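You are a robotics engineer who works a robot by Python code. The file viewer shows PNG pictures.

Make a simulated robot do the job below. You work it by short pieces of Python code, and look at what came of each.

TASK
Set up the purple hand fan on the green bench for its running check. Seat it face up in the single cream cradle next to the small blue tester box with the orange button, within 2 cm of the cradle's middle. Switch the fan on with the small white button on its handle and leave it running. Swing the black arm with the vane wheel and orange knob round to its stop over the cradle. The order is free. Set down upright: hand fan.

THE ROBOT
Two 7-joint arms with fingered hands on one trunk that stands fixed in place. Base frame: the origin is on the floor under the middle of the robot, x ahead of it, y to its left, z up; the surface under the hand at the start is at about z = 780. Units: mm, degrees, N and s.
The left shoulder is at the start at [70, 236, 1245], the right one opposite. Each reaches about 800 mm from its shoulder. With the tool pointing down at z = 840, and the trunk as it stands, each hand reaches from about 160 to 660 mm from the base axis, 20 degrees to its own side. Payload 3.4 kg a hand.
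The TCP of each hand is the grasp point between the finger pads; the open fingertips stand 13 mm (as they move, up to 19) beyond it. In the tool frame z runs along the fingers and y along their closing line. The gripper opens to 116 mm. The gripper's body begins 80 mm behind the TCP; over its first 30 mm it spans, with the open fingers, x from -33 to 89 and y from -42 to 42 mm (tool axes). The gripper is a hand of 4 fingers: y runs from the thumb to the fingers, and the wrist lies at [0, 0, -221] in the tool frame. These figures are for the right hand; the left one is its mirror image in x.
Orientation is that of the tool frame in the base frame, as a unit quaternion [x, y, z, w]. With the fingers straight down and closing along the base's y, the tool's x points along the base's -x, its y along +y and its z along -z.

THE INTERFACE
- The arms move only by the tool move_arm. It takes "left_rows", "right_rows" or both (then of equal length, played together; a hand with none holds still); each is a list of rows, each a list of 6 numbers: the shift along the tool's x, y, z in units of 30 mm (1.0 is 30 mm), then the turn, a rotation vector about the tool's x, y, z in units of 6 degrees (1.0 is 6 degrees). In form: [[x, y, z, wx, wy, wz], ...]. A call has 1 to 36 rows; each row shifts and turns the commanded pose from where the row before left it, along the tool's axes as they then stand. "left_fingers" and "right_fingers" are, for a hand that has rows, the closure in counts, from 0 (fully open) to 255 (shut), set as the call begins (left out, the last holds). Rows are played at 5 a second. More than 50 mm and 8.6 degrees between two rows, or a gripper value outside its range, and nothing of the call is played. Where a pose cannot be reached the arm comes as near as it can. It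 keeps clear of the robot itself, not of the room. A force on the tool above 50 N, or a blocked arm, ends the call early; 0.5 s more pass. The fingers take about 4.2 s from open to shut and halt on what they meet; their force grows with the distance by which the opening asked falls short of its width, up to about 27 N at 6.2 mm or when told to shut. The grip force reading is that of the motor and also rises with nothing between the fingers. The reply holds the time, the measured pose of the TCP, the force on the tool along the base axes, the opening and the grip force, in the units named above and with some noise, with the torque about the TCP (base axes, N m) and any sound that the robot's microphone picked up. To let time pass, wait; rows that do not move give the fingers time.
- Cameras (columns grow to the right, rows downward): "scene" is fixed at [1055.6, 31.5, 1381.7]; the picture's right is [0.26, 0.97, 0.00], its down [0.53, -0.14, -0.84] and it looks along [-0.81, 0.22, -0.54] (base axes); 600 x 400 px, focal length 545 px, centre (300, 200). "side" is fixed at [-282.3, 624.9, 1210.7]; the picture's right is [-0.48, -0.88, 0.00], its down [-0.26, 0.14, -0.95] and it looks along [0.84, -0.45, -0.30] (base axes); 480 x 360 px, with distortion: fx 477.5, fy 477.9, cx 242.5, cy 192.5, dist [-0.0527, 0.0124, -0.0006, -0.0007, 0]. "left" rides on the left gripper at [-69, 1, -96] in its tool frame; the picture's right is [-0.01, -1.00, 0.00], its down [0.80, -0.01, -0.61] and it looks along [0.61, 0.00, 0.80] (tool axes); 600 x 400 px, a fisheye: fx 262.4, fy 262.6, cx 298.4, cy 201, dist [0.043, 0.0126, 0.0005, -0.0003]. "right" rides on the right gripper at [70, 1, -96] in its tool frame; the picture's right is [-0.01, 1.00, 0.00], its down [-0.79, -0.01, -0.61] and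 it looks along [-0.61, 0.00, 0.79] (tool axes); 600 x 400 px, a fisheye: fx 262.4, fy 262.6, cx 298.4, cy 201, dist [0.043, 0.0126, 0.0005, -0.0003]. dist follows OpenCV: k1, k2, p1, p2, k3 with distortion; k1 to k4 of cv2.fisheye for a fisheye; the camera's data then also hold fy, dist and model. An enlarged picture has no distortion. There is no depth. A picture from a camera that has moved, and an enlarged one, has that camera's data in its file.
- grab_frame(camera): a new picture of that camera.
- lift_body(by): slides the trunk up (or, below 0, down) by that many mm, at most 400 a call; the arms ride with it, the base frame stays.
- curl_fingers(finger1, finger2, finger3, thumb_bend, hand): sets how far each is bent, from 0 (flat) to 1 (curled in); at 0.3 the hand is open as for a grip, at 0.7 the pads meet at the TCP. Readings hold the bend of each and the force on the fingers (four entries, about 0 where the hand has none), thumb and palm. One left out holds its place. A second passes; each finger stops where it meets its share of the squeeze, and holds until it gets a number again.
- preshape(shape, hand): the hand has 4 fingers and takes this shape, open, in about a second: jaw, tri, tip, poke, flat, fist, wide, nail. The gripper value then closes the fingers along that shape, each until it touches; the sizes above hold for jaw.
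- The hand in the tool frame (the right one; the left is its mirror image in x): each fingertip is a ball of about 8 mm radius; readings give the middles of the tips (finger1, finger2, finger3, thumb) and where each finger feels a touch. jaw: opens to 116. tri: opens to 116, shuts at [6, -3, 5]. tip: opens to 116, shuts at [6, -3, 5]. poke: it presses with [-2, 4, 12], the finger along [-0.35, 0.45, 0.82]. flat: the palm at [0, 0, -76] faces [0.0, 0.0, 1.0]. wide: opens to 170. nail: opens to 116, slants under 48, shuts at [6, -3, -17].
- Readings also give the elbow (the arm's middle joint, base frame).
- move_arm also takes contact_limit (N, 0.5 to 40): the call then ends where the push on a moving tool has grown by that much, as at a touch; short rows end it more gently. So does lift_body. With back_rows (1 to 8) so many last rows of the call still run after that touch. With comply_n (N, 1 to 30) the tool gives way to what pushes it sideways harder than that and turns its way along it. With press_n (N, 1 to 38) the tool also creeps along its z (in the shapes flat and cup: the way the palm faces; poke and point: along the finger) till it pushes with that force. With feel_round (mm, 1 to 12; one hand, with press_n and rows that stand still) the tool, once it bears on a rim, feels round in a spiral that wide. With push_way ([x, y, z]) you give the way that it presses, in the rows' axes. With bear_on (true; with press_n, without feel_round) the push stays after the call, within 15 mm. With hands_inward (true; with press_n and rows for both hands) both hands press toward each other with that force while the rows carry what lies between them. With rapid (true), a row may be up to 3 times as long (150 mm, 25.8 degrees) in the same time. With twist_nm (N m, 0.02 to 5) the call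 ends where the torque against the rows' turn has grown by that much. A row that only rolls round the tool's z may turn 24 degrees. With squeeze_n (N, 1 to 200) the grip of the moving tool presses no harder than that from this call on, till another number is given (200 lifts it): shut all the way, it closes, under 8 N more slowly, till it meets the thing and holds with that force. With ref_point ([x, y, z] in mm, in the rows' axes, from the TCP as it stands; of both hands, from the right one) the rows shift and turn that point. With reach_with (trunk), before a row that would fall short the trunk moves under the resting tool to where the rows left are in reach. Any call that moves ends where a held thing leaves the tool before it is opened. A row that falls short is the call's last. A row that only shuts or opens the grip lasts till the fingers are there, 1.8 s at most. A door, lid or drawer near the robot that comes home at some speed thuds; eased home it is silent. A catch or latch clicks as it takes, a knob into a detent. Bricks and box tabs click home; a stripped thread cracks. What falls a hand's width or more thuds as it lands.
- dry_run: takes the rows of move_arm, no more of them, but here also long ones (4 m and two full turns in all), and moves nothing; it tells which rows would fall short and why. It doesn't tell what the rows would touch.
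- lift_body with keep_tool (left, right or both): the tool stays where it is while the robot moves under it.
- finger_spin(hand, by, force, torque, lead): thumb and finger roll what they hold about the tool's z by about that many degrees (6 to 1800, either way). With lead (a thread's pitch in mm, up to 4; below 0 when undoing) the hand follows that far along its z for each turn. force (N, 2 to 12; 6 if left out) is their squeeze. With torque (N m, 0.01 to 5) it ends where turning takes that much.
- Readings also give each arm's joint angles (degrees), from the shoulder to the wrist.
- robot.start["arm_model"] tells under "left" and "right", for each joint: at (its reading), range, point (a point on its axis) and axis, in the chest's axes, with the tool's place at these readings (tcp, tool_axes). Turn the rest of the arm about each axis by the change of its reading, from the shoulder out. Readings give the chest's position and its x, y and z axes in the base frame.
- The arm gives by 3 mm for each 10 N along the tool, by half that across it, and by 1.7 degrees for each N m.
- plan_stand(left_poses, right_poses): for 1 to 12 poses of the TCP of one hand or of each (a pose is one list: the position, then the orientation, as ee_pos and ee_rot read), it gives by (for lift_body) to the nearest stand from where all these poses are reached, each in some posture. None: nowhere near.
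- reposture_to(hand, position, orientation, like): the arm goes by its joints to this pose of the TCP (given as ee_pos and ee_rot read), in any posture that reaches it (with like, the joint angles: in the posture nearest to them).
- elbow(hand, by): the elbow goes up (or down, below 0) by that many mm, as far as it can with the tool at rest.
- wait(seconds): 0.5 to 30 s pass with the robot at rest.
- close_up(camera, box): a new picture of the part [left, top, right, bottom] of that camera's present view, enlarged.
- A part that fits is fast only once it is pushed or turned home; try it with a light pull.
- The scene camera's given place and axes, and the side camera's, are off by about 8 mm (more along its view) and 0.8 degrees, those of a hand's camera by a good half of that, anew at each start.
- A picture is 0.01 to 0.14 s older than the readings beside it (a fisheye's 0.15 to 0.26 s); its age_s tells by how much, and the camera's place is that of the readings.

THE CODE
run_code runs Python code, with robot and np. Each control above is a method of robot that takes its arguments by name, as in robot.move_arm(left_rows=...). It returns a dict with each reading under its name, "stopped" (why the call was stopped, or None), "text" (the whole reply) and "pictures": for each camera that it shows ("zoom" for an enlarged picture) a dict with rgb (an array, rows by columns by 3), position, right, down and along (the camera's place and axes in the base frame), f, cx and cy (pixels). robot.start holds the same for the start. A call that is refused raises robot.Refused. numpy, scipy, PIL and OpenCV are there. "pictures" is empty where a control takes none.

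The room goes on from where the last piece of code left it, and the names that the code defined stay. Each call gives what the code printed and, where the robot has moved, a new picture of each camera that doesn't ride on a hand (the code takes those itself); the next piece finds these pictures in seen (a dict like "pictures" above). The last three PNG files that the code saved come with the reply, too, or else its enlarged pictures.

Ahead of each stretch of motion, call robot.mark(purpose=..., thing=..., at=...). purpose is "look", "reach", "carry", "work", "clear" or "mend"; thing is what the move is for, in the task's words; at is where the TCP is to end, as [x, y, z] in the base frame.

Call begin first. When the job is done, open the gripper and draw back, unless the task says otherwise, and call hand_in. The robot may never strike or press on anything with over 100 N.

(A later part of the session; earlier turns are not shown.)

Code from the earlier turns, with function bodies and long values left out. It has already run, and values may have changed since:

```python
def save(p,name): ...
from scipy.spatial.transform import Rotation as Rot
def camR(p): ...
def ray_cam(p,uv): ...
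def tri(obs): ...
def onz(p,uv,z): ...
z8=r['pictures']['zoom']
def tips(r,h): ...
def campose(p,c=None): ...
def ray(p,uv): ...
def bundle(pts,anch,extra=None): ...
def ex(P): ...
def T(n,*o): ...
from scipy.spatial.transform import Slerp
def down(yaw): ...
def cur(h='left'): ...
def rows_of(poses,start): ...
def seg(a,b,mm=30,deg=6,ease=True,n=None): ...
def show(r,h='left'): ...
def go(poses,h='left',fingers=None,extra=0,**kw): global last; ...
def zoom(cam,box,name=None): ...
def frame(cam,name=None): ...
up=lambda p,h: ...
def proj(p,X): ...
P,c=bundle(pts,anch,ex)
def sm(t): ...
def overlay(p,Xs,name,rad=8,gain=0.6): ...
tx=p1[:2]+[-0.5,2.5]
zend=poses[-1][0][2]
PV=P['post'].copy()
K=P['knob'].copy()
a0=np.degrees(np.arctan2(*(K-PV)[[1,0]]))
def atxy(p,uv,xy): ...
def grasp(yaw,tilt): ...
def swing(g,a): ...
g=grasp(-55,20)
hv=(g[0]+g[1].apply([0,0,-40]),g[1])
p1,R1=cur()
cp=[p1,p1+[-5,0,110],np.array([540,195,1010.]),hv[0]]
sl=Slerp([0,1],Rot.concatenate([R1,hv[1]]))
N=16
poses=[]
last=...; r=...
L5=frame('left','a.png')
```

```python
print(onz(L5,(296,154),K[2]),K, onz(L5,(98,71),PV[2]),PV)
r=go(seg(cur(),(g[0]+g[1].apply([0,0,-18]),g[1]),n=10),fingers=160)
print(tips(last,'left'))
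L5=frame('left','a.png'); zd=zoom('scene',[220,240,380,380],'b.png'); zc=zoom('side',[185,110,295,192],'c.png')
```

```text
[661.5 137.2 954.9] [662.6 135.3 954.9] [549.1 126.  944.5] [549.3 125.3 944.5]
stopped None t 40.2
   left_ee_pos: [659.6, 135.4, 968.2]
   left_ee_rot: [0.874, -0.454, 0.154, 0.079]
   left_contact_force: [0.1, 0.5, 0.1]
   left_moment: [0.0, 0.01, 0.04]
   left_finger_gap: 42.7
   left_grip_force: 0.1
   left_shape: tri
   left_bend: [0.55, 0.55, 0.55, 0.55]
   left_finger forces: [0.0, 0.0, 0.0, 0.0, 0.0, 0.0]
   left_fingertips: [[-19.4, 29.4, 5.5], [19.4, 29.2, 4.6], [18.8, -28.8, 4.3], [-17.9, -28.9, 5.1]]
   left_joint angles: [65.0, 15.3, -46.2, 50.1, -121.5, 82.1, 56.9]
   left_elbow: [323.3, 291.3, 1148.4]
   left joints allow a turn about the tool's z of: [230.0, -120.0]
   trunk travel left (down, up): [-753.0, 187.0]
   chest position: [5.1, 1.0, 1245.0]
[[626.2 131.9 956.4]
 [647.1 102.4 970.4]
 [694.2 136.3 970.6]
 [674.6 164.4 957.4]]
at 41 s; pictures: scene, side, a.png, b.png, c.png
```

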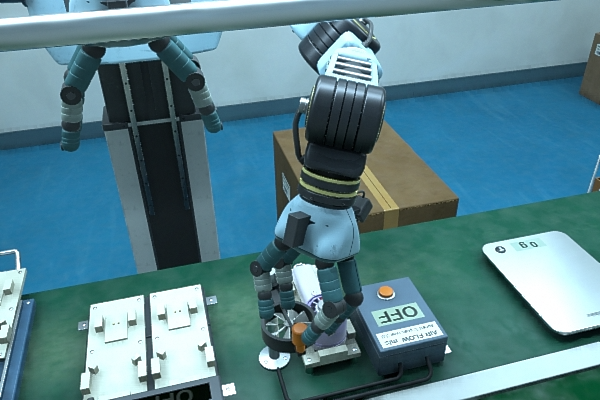

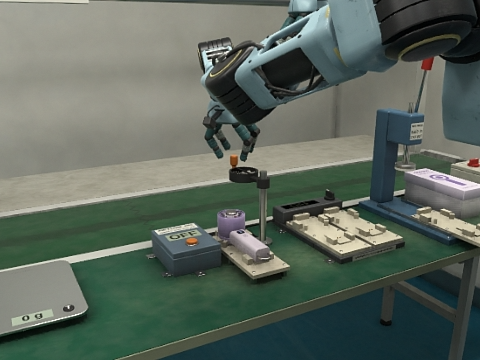

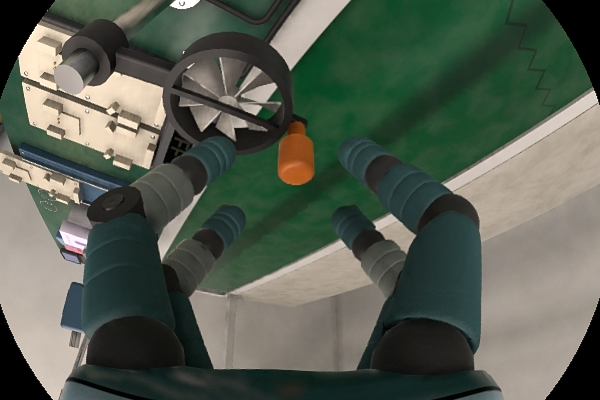

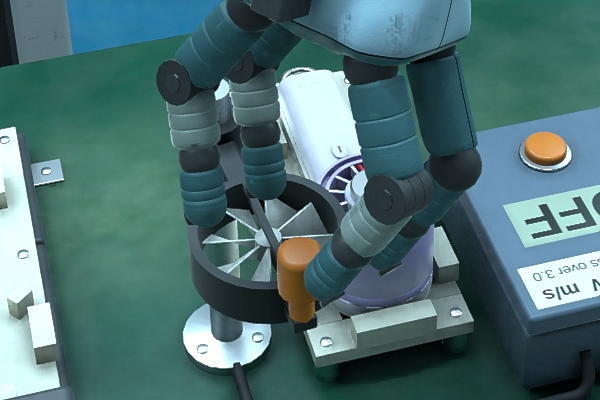

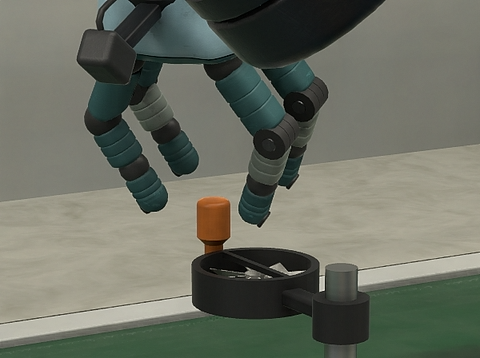

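```python
print(onz(L5,(295.5,172),K[2]))
Kp=np.array([662.2,136.0,945.]); pin=np.array([-18.8,0,5.])
g=(Kp-g[1].apply(pin),g[1]); print(g[0])
robot.mark(purpose='reach',thing='orange knob of the black vane arm',at=[float(v) for v in g[0]])
r=go(seg(cur(),g,n=4),fingers=178)
tt=tips(last,'left'); print(tt,(tt[0]+tt[3])/2)
err=Kp-(tt[0]+tt[3])/2
if not r['stopped'] and np.linalg.norm(err)<3:
    r=go([],fingers=255,extra=5,squeeze_n=12)
L5=frame('left','a.png'); zd=zoom('scene',[240,280,360,380],'b.png'); zc=zoom('side',[185,110,295,192],'c.png')
```

```text
[662.  136.3 954.9]
[671.4 122.9 956.1]
stopped None t 42.4
   left_ee_pos: [671.1, 122.5, 956.9]
   left_ee_rot: [0.872, -0.457, 0.152, 0.083]
   left_contact_force: [-0.2, 0.2, 0.1]
   left_moment: [0.01, 0.0, -0.03]
   left_finger_gap: 34.8
   left_grip_force: 0.1
   left_shape: tri
   left_bend: [0.58, 0.58, 0.58, 0.58]
   left_finger forces: [0.2, 0.0, 0.1, 0.0, 0.1, 0.0]
   left_fingertips: [[-19.9, 25.8, 4.7], [18.7, 25.5, 4.7], [18.8, -25.1, 5.1], [-18.2, -26.4, 4.3]]
   left_joint angles: [67.8, 10.1, -46.9, 39.4, -121.6, 78.8, 52.9]
   left_elbow: [330.7, 264.4, 1159.3]
   left joints allow a turn about the tool's z of: [220.0, -120.0]
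   trunk travel left (down, up): [-753.0, 187.0]
   chest position: [5.5, 1.4, 1245.5]
[[640.1 121.9 945.8]
 [661.   92.2 959. ]
 [702.8 120.8 958.4]
 [683.9 150.3 946.5]] [662.  136.1 946.2]
stopped None t 45.7
   left_ee_pos: [671.3, 123.0, 956.5]
   left_ee_rot: [0.873, -0.456, 0.152, 0.083]
   left_contact_force: [0.1, -0.3, 0.1]
   left_mean force: [0.36, 0.37, 0.09]
   left_moment: [-0.02, -0.02, -0.01]
   left_finger_gap: 9.8
   left_grip_force: 12.3
   left_shape: tri
   left_bend: [0.67, 0.72, 0.71, 0.64]
   left_finger forces: [10.2, 0.0, 0.0, 0.0, 10.7, 0.0]
   left_fingertips: [[-19.4, 13.6, 4.1], [19.7, 4.9, 3.2], [18.9, -6.9, 3.6], [-17.9, -15.3, 4.0]]
   left_touch: [[-18.2, 8.1, 3.5], -, -, [-16.2, -10.6, 4.8]]
   left_joint angles: [67.6, 10.3, -46.9, 40.1, -121.6, 78.8, 53.2]
   left_elbow: [329.3, 265.4, 1158.9]
   left joints allow a turn about the tool's z of: [220.0, -120.0]
   trunk travel left (down, up): [-753.0, 187.0]
   chest position: [5.5, 0.6, 1245.8]
at 46 s; pictures: scene, side, a.png, b.png, c.png
```

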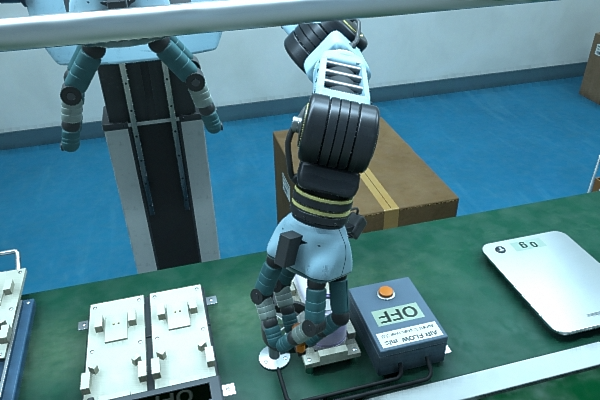

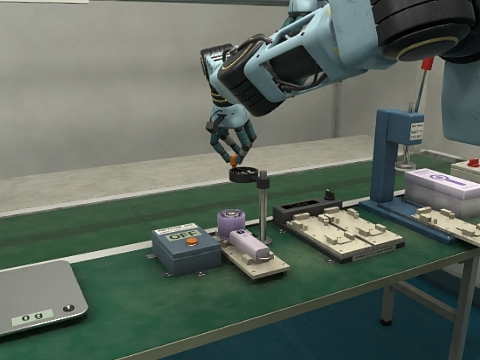

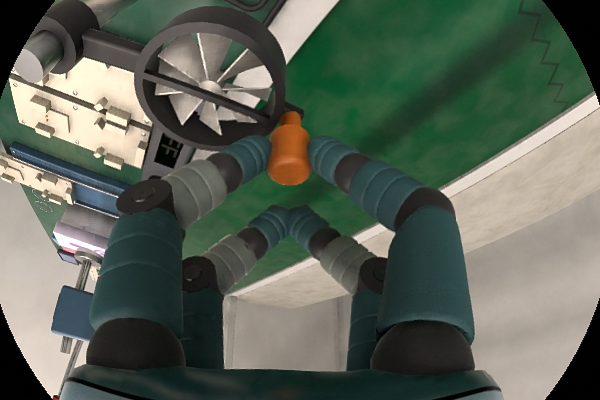

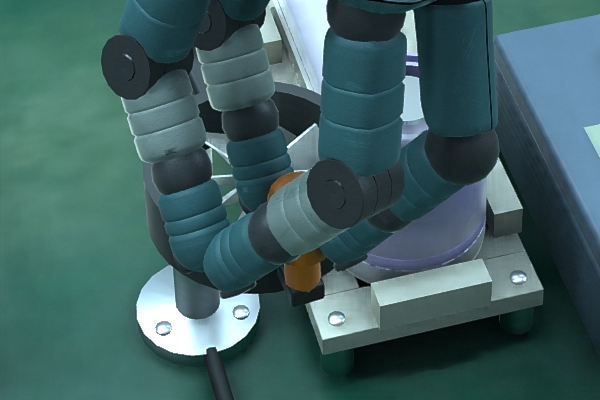

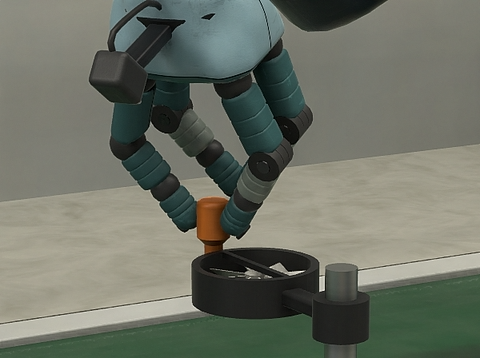

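```python
g0=cur()
robot.mark(purpose='work',thing='black arm with the vane wheel and orange knob',at=[float(v) for v in swing(g0,85)[0]])
angs=np.r_[1,2.5,np.arange(5,78,2.5),79,80]
r=go([swing(g0,a) for a in angs],contact_limit=9)
tt=tips(last,'left'); m=(tt[0]+tt[3])/2; print(m,np.degrees(np.arctan2(*(m-PV)[[1,0]])),np.linalg.norm((m-PV)[:2]))
L5=frame('left','a.png'); zd=zoom('scene',[240,240,400,380],'b.png'); zr=zoom('right',[370,10,470,120],'c.png')
```

```text
stopped None t 54.7
   left_ee_pos: [571.8, 244.4, 956.3]
   left_ee_rot: [0.961, 0.215, 0.171, -0.032]
   left_contact_force: [0.4, -0.6, 0.8]
   left_moment: [-0.05, 0.02, 0.03]
   left_finger_gap: 8.9
   left_grip_force: 5.1
   left_shape: tri
   left_bend: [0.66, 0.71, 0.71, 0.64]
   left_finger forces: [5.4, 0.0, 0.0, 0.0, 4.9, 0.0]
   left_fingertips: [[-19.1, 13.5, 5.1], [19.7, 4.9, 3.2], [19.7, -7.0, 4.3], [-17.5, -16.0, 4.2]]
   left_touch: [[-18.5, 7.8, 4.9], -, -, [-17.4, -10.1, 4.9]]
   left_joint angles: [42.7, 32.8, -38.7, 93.8, -146.5, 97.6, 147.4]
   left_elbow: [247.7, 369.4, 1084.7]
   left joints allow a turn about the tool's z of: [340.0, -30.0]
   trunk travel left (down, up): [-753.0, 187.0]
   chest position: [4.4, 0.3, 1247.9]
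[557.2 238.8 945.7] 86.0287511049556 113.79379043356136
at 55 s; pictures: scene, side, a.png, b.png, c.png
```

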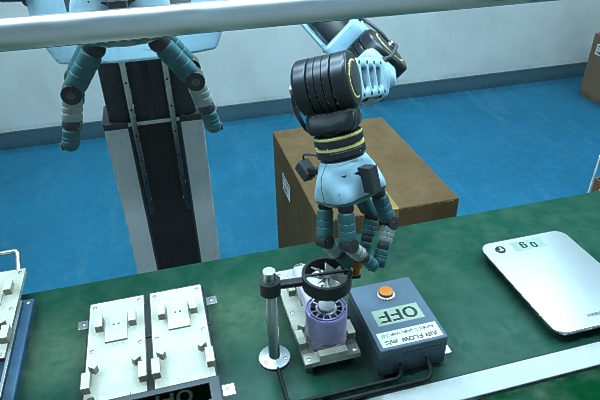

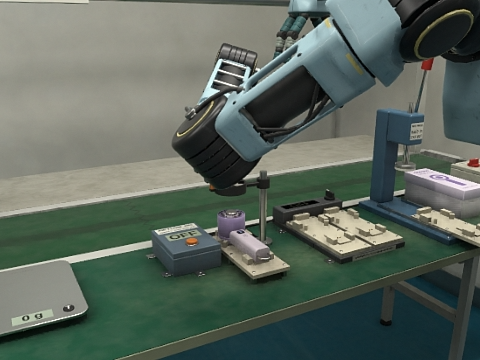

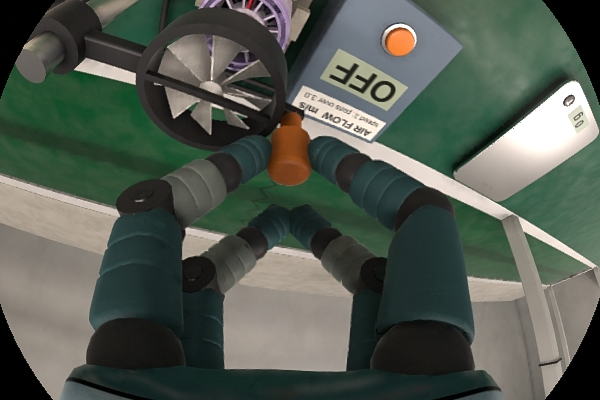

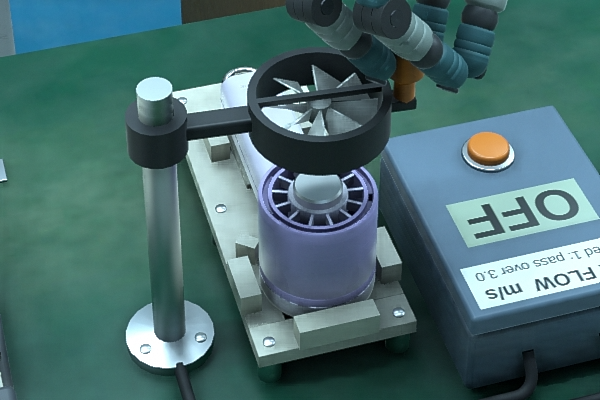

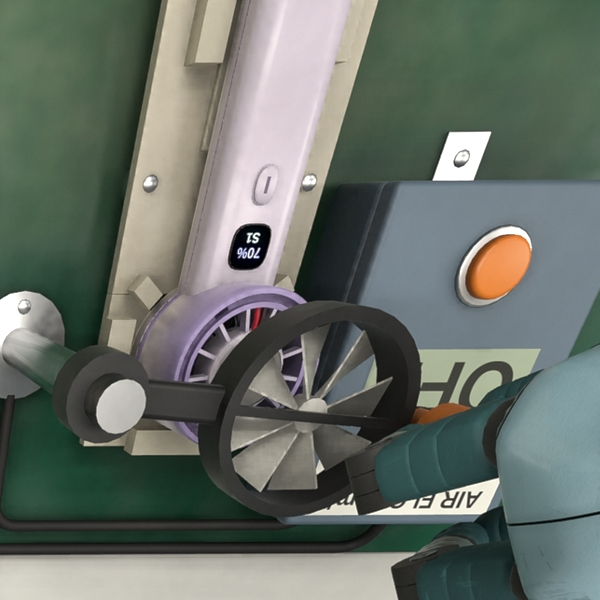

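```python
g1=cur()
r=go([swing(g1,a) for a in np.r_[1,2,np.arange(2.75,8.1,0.5)]],contact_limit=3.5)
tt=tips(last,'left'); m=(tt[0]+tt[3])/2; print(m,np.degrees(np.arctan2(*(m-PV)[[1,0]])),np.linalg.norm((m-PV)[:2]))
L5=frame('left','a.png'); zd=zoom('scene',[240,240,400,380],'b.png'); zr=zoom('right',[370,10,470,120],'c.png')
```

```text
stopped stopped in row 13 (left hand): the force on the tool changed by as much as was asked; the commanded pose now lies on the row's line, as far along as the tool got t 61.2
   left_ee_pos: [556.9, 241.5, 955.7]
   left_ee_rot: [0.946, 0.275, 0.167, -0.044]
   left_contact_force: [-1.1, -5.6, 0.0]
   left_moment: [-0.08, 0.02, 0.05]
   left_finger_gap: 5.4
   left_grip_force: 11.6
   left_shape: tri
   left_bend: [0.71, 0.72, 0.71, 0.68]
   left_finger forces: [9.2, 0.1, 0.0, 0.0, 0.0, 0.0]
   left_fingertips: [[-19.2, 7.3, 2.4], [19.7, 4.9, 3.2], [19.0, -5.2, 4.2], [-18.8, -5.5, 0.3]]
   left_touch: [[-16.4, 4.2, 6.6], -, -, -]
   left_joint angles: [41.1, 32.4, -38.3, 96.8, -148.7, 101.6, 155.6]
   left_elbow: [245.8, 369.8, 1080.8]
   left joints allow a turn about the tool's z of: [350.0, -20.0]
   trunk travel left (down, up): [-754.0, 186.0]
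   chest position: [5.2, -0.3, 1246.7]
   heard: click
   stopped in row 13 (left hand): the force on the tool changed by as much as was asked; the commanded pose now lies on the row's line, as far along as the tool got
[542.7 231.4 948. ] 93.56400855537208 106.30101833370709
at 62 s; pictures: scene, side, a.png, b.png, c.png
```

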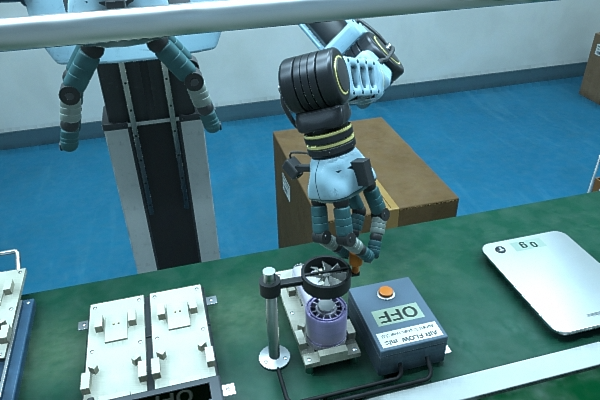

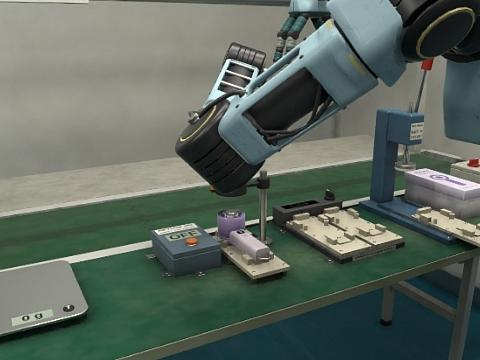

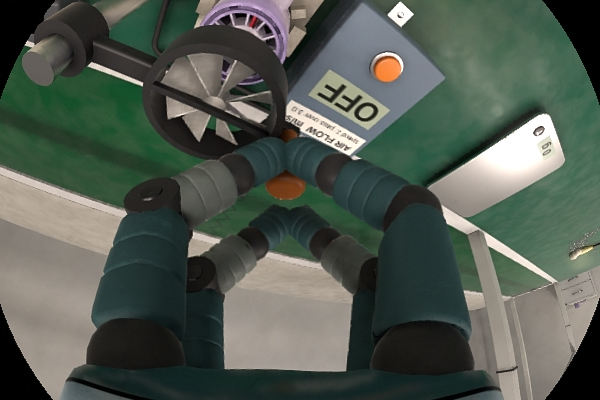

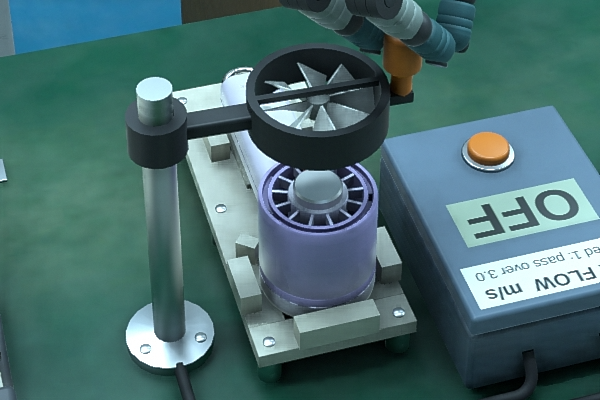

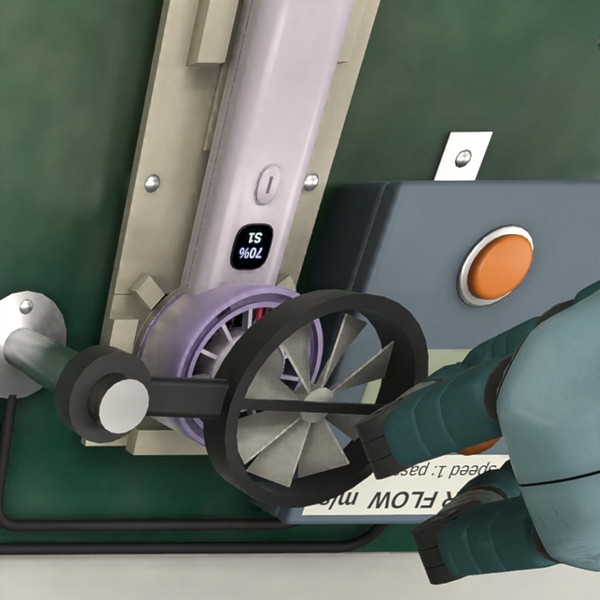

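```python
pv=tri([(zd,(154,88)),(zr,(123,406))]); vh=tri([(zd,(318,98)),(zr,(317,406))]); print(pv,vh)
print(np.degrees(np.arctan2(*(vh[0]-pv[0])[[1,0]])))
print('knob top by hand cam',onz(L5,(286,187),K[2]),'post',onz(L5,(38,69),PV[2]),'vane',onz(L5,(217,102),924))
a=onz(zd,(260,97),929.4); b=onz(zd,(379,80),929.4); print(a,b,np.degrees(np.arctan2(*(b-a)[[1,0]])))
zd2=zoom('scene',[260,245,370,318],'a.png'); zr2=zoom('right',[385,50,455,110],'b.png'); zl=zoom('left',[210,90,370,250],'c.png')
p1,R1=cur(); print('touch',p1+R1.apply([-16.4,4.2,6.6])); print(tips(last,'left'))
```

```text
(array([550.8, 125.2, 945.9]), [0.7, 0.7]) (array([554.5, 200. , 925.7]), [1.2, 1.2])
87.184257658865
knob top by hand cam [552.1 237.7 954.9] post [548.9 123.1 944.5] vane [549.8 198.5 924. ]
[551.3 172.5 929.4] [555.1 227.9 929.4] 86.0958113537427
touch [548.1 230.8 944. ]
[[546.3 226.  947. ]
 [576.1 247.9 959.4]
 [570.4 256.2 958.2]
 [539.1 236.7 949. ]]
at 64 s; pictures: a.png, b.png, c.png
```

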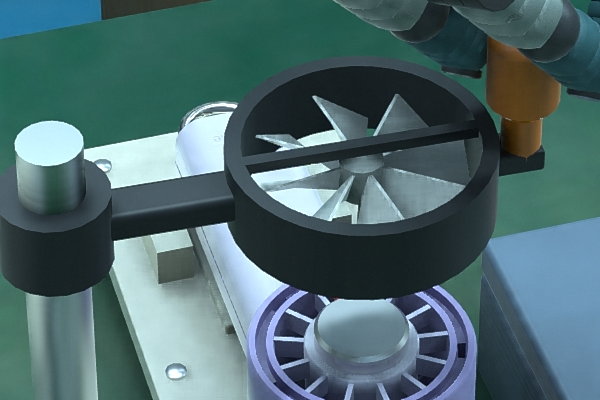

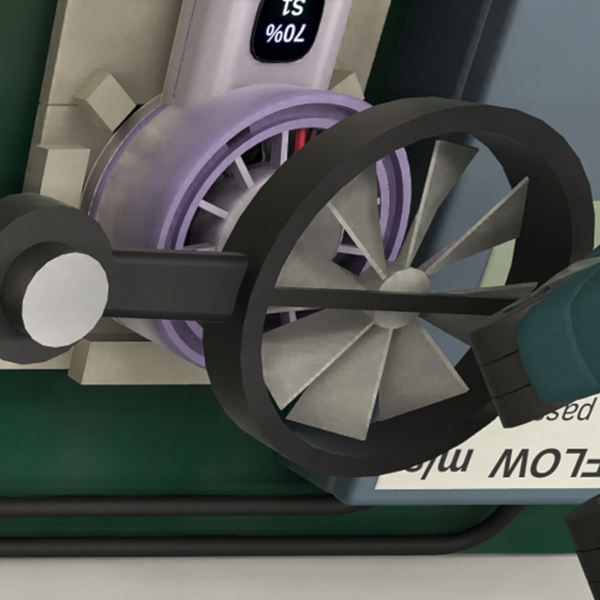

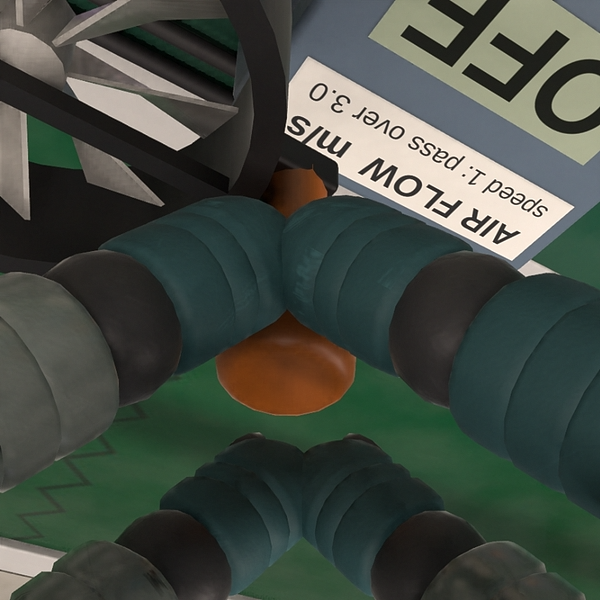

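```python
robot.mark(purpose='clear',thing='orange knob of the black vane arm',at=[float(v) for v in cur()[0]])
r=robot.curl_fingers(finger1=0.53,thumb_bend=0.53,hand='left'); last=r; show(r); print(tips(last,'left'))
zd2=zoom('scene',[260,245,370,318],'a.png'); zr2=zoom('right',[385,50,455,110],'b.png'); L5=frame('left','c.png')
```

```text
stopped None t 66.0
   left_ee_pos: [557.1, 246.3, 956.9]
   left_ee_rot: [0.946, 0.274, 0.168, -0.044]
   left_contact_force: [-0.6, -0.9, 0.4]
   left_mean force: [-0.14, -1.58, 0.14]
   left_moment: [0.0, 0.03, -0.01]
   left_finger_gap: 42.3
   left_grip_force: 0.0
   left_shape: fingers
   left_bend: [0.58, 0.72, 0.71, 0.54]
   left_finger forces: [0.0, 0.0, 0.0, 0.0, 0.0, 0.0]
   left_fingertips: [[-19.1, 24.7, 4.2], [18.8, 3.6, 3.3], [19.0, -5.2, 4.2], [-18.0, -31.6, 5.2]]
   left_joint angles: [41.1, 32.6, -38.3, 96.8, -148.7, 101.5, 155.4]
   left_elbow: [242.1, 368.0, 1079.6]
   trunk travel left (down, up): [-754.0, 186.0]
   chest position: [5.0, 1.3, 1246.8]
[[556.3 216.5 946.6]
 [574.9 253.3 960.3]
 [570.6 261.  959.4]
 [527.5 264.9 945.6]]
at 67 s; pictures: scene, side, a.png, b.png, c.png
```

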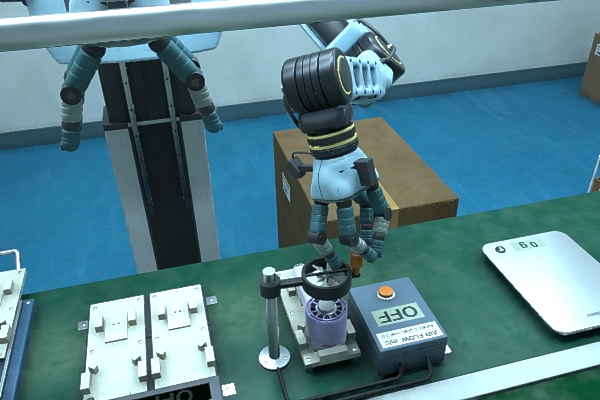

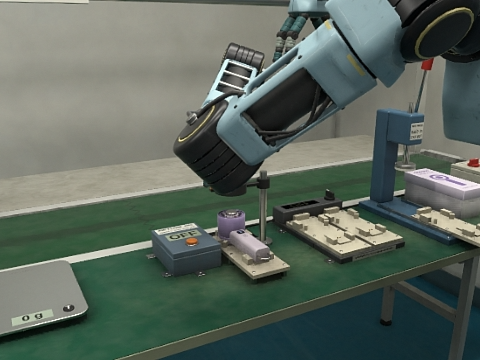

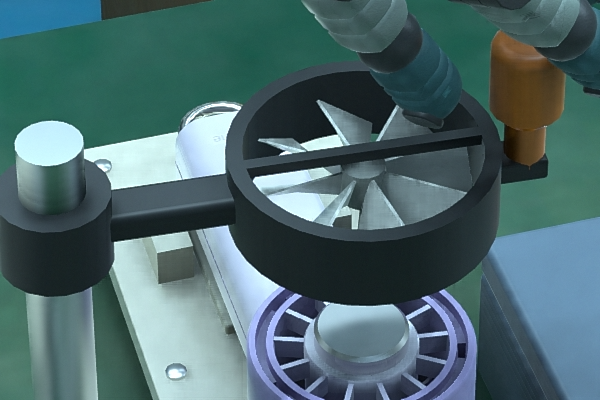

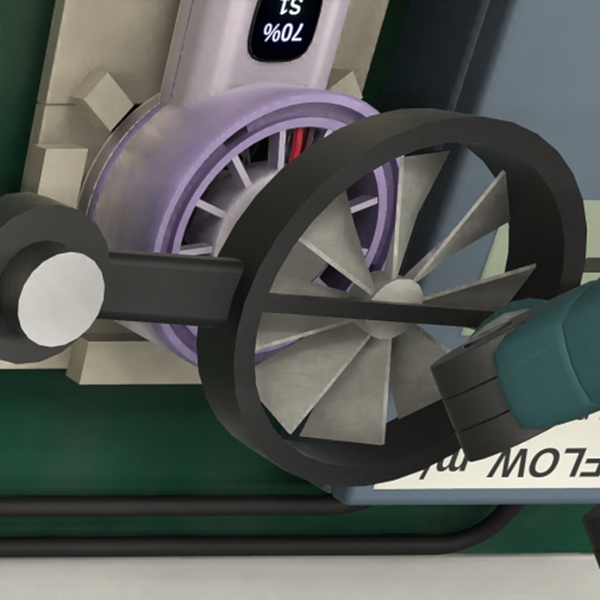

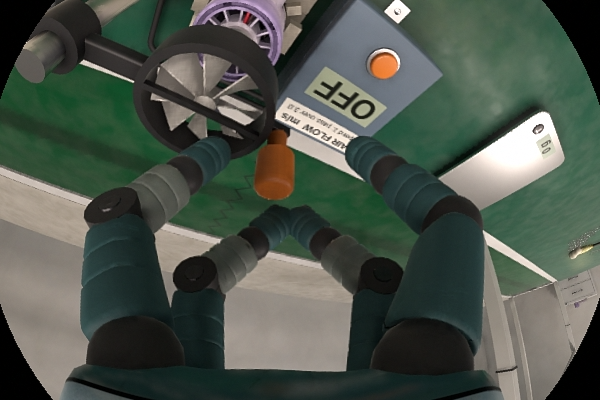

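```python
def armang(p,post,vh):
    a=onz(p,post,PV[2]); b=onz(p,vh,929.4); return np.degrees(np.arctan2(*(b-a)[[1,0]])),a,b
print(armang(zd2,(50,144),(364,152)), onz(L5,(274,187),K[2]), onz(L5,(31,67),PV[2]))
pair=np.array([19,-0.6,3.8]); RN=down(6)*Rot.from_euler('y',3,degrees=True)
p1,R1=cur(); s=p1+R1.apply(pair); e=np.array([580,239.3,947.])
robot.mark(purpose='mend',thing='black arm with the vane wheel and orange knob',at=[float(v) for v in np.array([565,239.3,947])-RN.apply(pair)])
poses=[(q-Q.apply(pair),Q) for q,Q in seg((s,R1),(e,RN),n=6)]
r=go(poses)
tt=tips(last,'left'); print(tt)
p1,R1=cur(); m=p1+R1.apply(pair); print(m)
L5=frame('left','c.png'); print(onz(L5,(288,215),K[2]))
zd2=zoom('scene',[260,245,370,318],'a.png')
```

```text
(np.float64(85.33393345398464), array([550.4, 124.9, 944.5]), array([556.4, 198.9, 929.4])) [554.6 237.8 954.9] [548.5 124.2 944.5]
stopped None t 68.6
   left_ee_pos: [560.3, 236.1, 948.8]
   left_ee_rot: [0.998, 0.057, 0.027, -0.001]
   left_contact_force: [0.2, 0.0, 0.6]
   left_moment: [-0.01, 0.01, 0.0]
   left_finger_gap: 49.5
   left_grip_force: 0.1
   left_shape: fingers
   left_bend: [0.53, 0.72, 0.71, 0.54]
   left_finger forces: [0.0, 0.0, 0.0, 0.1, 0.0, 0.1]
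   left_fingertips: [[-19.0, 32.5, 5.0], [18.8, 3.6, 3.3], [19.0, -5.2, 4.2], [-18.0, -31.6, 5.2]]
   left_joint angles: [51.1, 31.0, -42.0, 79.9, -130.0, 102.5, 125.3]
   left_elbow: [273.7, 362.7, 1109.9]
   left joints allow a turn about the tool's z of: [300.0, -60.0]
   trunk travel left (down, up): [-754.0, 186.0]
   chest position: [5.3, 1.4, 1246.9]
[[545.4 201.7 942.8]
 [579.5 234.7 946.5]
 [578.8 243.4 945.6]
 [539.1 265.5 942.6]]
[579.3 238.9 946. ]
[565.2 236.5 954.9]
at 69 s; pictures: scene, side, c.png, a.png
```

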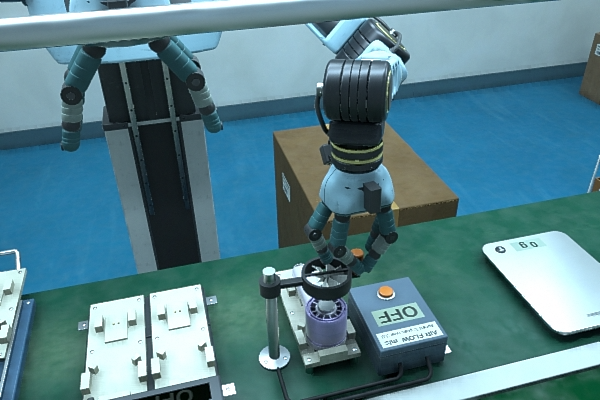

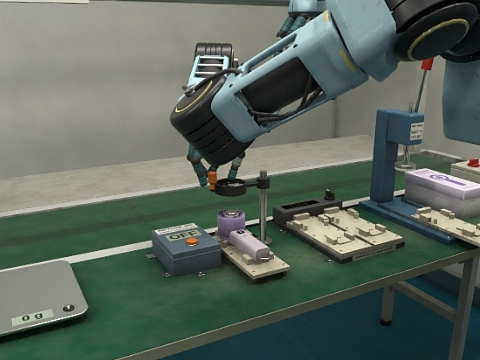

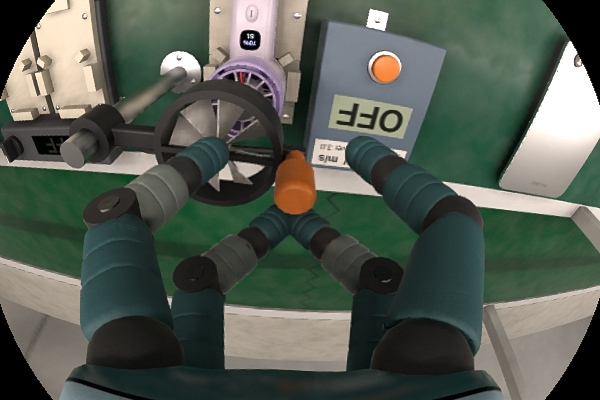

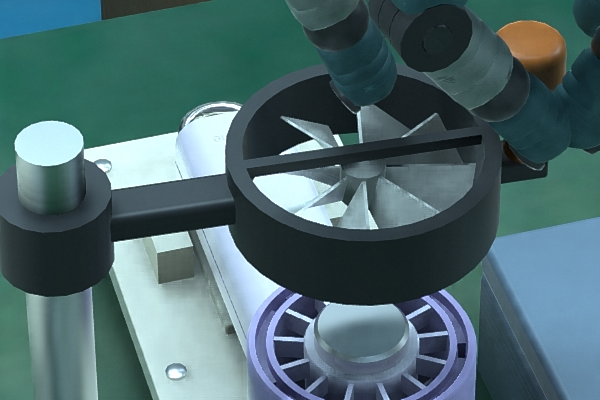

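```python
p1,R1=cur()
r=go([(p1+[-d,0,1],R1) for d in np.r_[3,6,8.5,np.arange(10.5,23,1.0)]],contact_limit=3.5)
p2,R2=cur(); print(p2+R2.apply(pair))
zd2=zoom('scene',[260,245,370,318],'a.png'); zc=zoom('side',[195,155,285,222],'b.png'); L5=frame('left','c.png')
```

```text
stopped stopped in row 11 (left hand): the force on the tool changed by as much as was asked; the commanded pose now lies on the row's line, as far along as the tool got t 73.6
   left_ee_pos: [547.3, 237.0, 949.9]
   left_ee_rot: [0.998, 0.055, 0.028, -0.002]
   left_contact_force: [2.6, -0.1, -0.1]
   left_moment: [-0.02, -0.02, 0.0]
   left_finger_gap: 49.5
   left_grip_force: 0.1
   left_shape: fingers
   left_bend: [0.53, 0.72, 0.71, 0.54]
   left_finger forces: [0.0, 0.2, 0.0, 0.0, 0.0, 0.0]
   left_fingertips: [[-19.0, 32.5, 5.0], [18.8, 3.6, 3.3], [19.0, -5.2, 4.2], [-18.0, -31.6, 5.2]]
   left_joint angles: [49.0, 33.0, -41.3, 84.6, -129.3, 103.4, 127.2]
   left_elbow: [266.7, 369.3, 1105.8]
   left joints allow a turn about the tool's z of: [300.0, -60.0]
   trunk travel left (down, up): [-754.0, 186.0]
   chest position: [4.7, 0.7, 1247.2]
   heard: click
   stopped in row 11 (left hand): the force on the tool changed by as much as was asked; the commanded pose now lies on the row's line, as far along as the tool got
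[566.3 239.7 947.2]
at 74 s; pictures: scene, side, a.png, b.png, c.png
```

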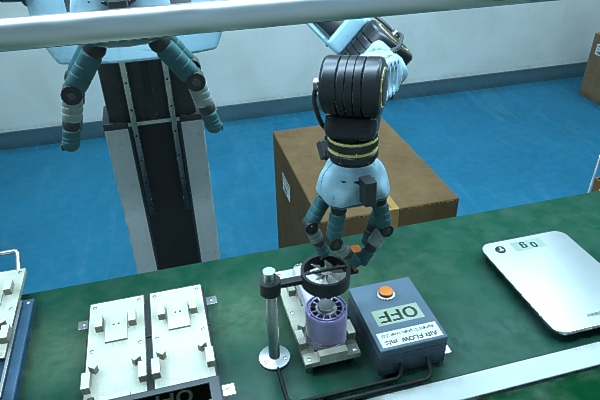

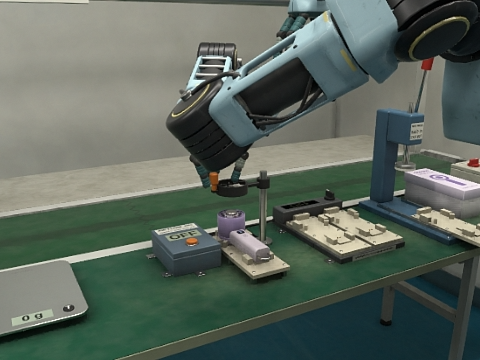

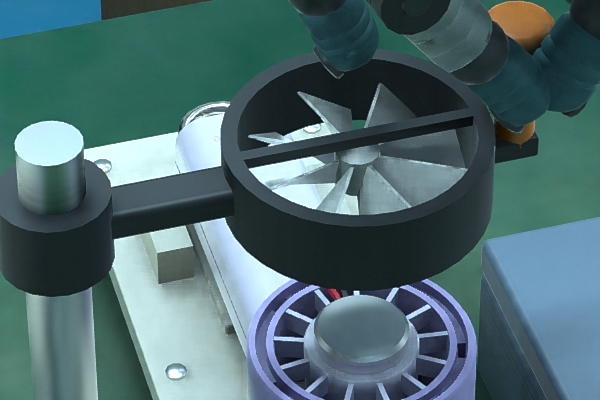

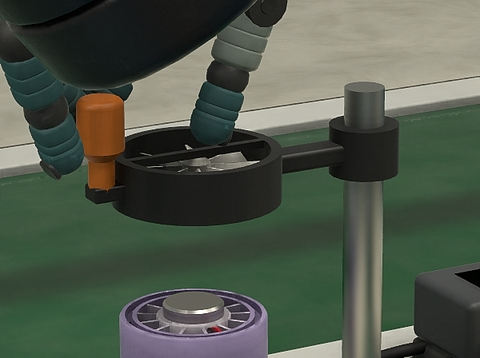

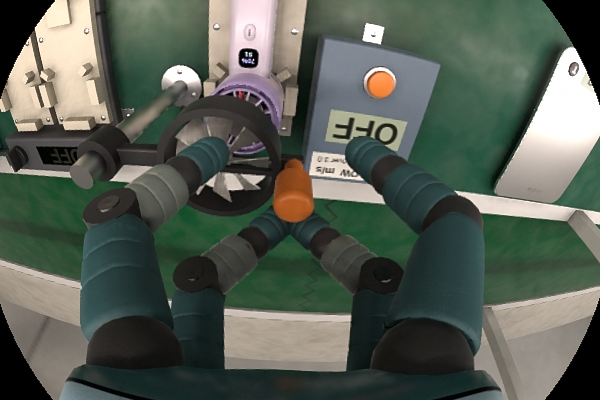

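```python
print(armang(zd2,(50,144),(359,138)))
p1,R1=cur(); end=np.array([450,340,1070.])
robot.mark(purpose='clear',thing='black arm with the vane wheel and orange knob',at=[float(v) for v in end])
poses=[(p1+[3,0,0.5],R1),(p1+[7,0,4],R1),(p1+[9,0,14],R1),(p1+[9,0,30],R1)]
cp=[p1+[9,0,30],p1+[9,0,100],end]; sl=Slerp([0,1],Rot.concatenate([R1,down(0)]))
for t in (0.13,0.27,0.41,0.55,0.68,0.8,0.9,0.97,1):
    poses.append(((1-t)**2*cp[0]+2*t*(1-t)*cp[1]+t*t*cp[2],R1))
r=go(poses,fingers=0)
r=robot.wait(seconds=3); last=r; show(r)
zd2=zoom('scene',[260,245,370,318],'a.png'); zc=zoom('side',[170,160,330,290],'b.png'); zr=zoom('right',[370,10,470,120],'c.png')
```

```text
(np.float64(89.3421751379829), array([550.4, 124.9, 944.5]), array([551.2, 199.3, 929.4]))
stopped None t 77.5
   left_ee_pos: [449.0, 339.3, 1070.9]
   left_ee_rot: [0.998, 0.056, 0.029, -0.002]
   left_contact_force: [0.9, 0.2, 0.1]
   left_moment: [0.03, 0.0, -0.01]
   left_finger_gap: 116.1
   left_grip_force: 0.0
   left_shape: tri
   left_bend: [0.3, 0.29, 0.3, 0.28]
   left_finger forces: [0.0, 0.0, 0.0, 0.0, 0.0, 0.0]
   left_fingertips: [[-19.3, 66.1, 4.4], [19.2, 67.5, 5.2], [18.7, -65.5, 5.2], [-17.7, -66.7, 4.7]]
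   left_joint angles: [63.8, 70.1, -51.3, 109.8, -96.1, 103.4, 132.0]
   left_elbow: [180.1, 488.1, 1213.5]
   left joints allow a turn about the tool's z of: [300.0, -40.0]
   trunk travel left (down, up): [-754.0, 186.0]
   chest position: [3.2, 0.6, 1247.3]
stopped None t 80.6
   left_ee_pos: [448.8, 339.5, 1071.0]
   left_ee_rot: [0.998, 0.056, 0.028, -0.002]
   left_contact_force: [0.2, 1.1, 0.3]
   left_mean force: [0.0, 0.05, -0.08]
   left_moment: [-0.01, -0.02, 0.01]
   left_finger_gap: 116.1
   left_grip_force: 0.0
   left_shape: tri
   left_bend: [0.3, 0.29, 0.3, 0.28]
   left_finger forces: [0.1, 0.0, 0.1, 0.0, 0.1, 0.0]
   left_fingertips: [[-19.3, 66.1, 4.4], [19.2, 67.5, 5.2], [18.7, -65.5, 5.2], [-17.7, -66.7, 4.7]]
   left_joint angles: [63.8, 70.1, -51.3, 109.8, -96.0, 103.5, 131.9]
   left_elbow: [180.1, 488.1, 1213.5]
   trunk travel left (down, up): [-754.0, 186.0]
   chest position: [3.3, 0.6, 1247.3]
at 81 s; pictures: scene, side, a.png, b.png, c.png
```

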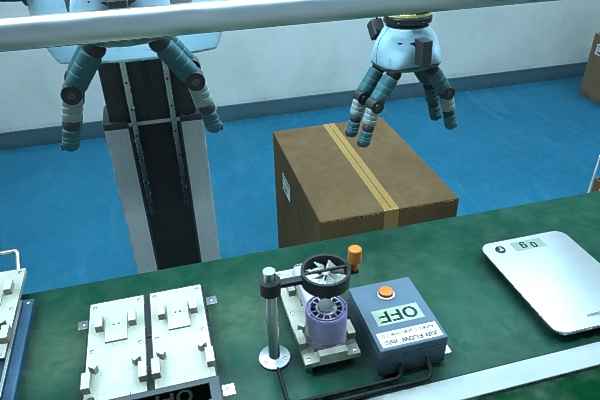

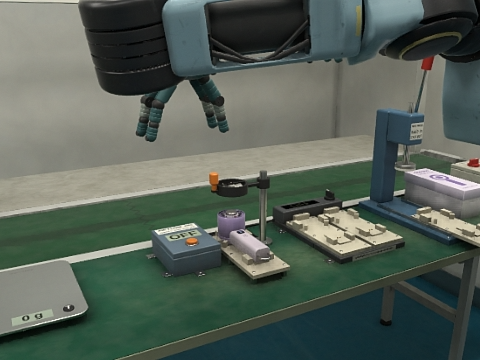

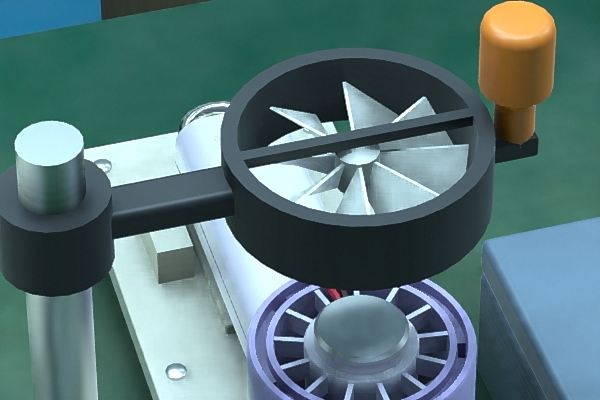

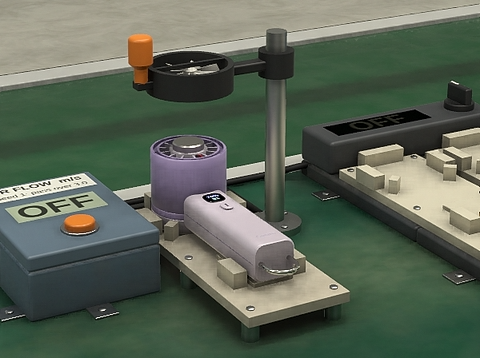

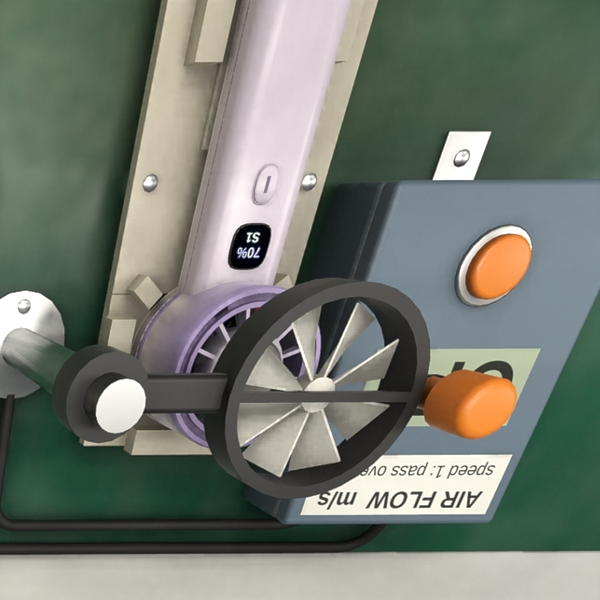

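Request:
hand_in()

```text
Handed in.
```

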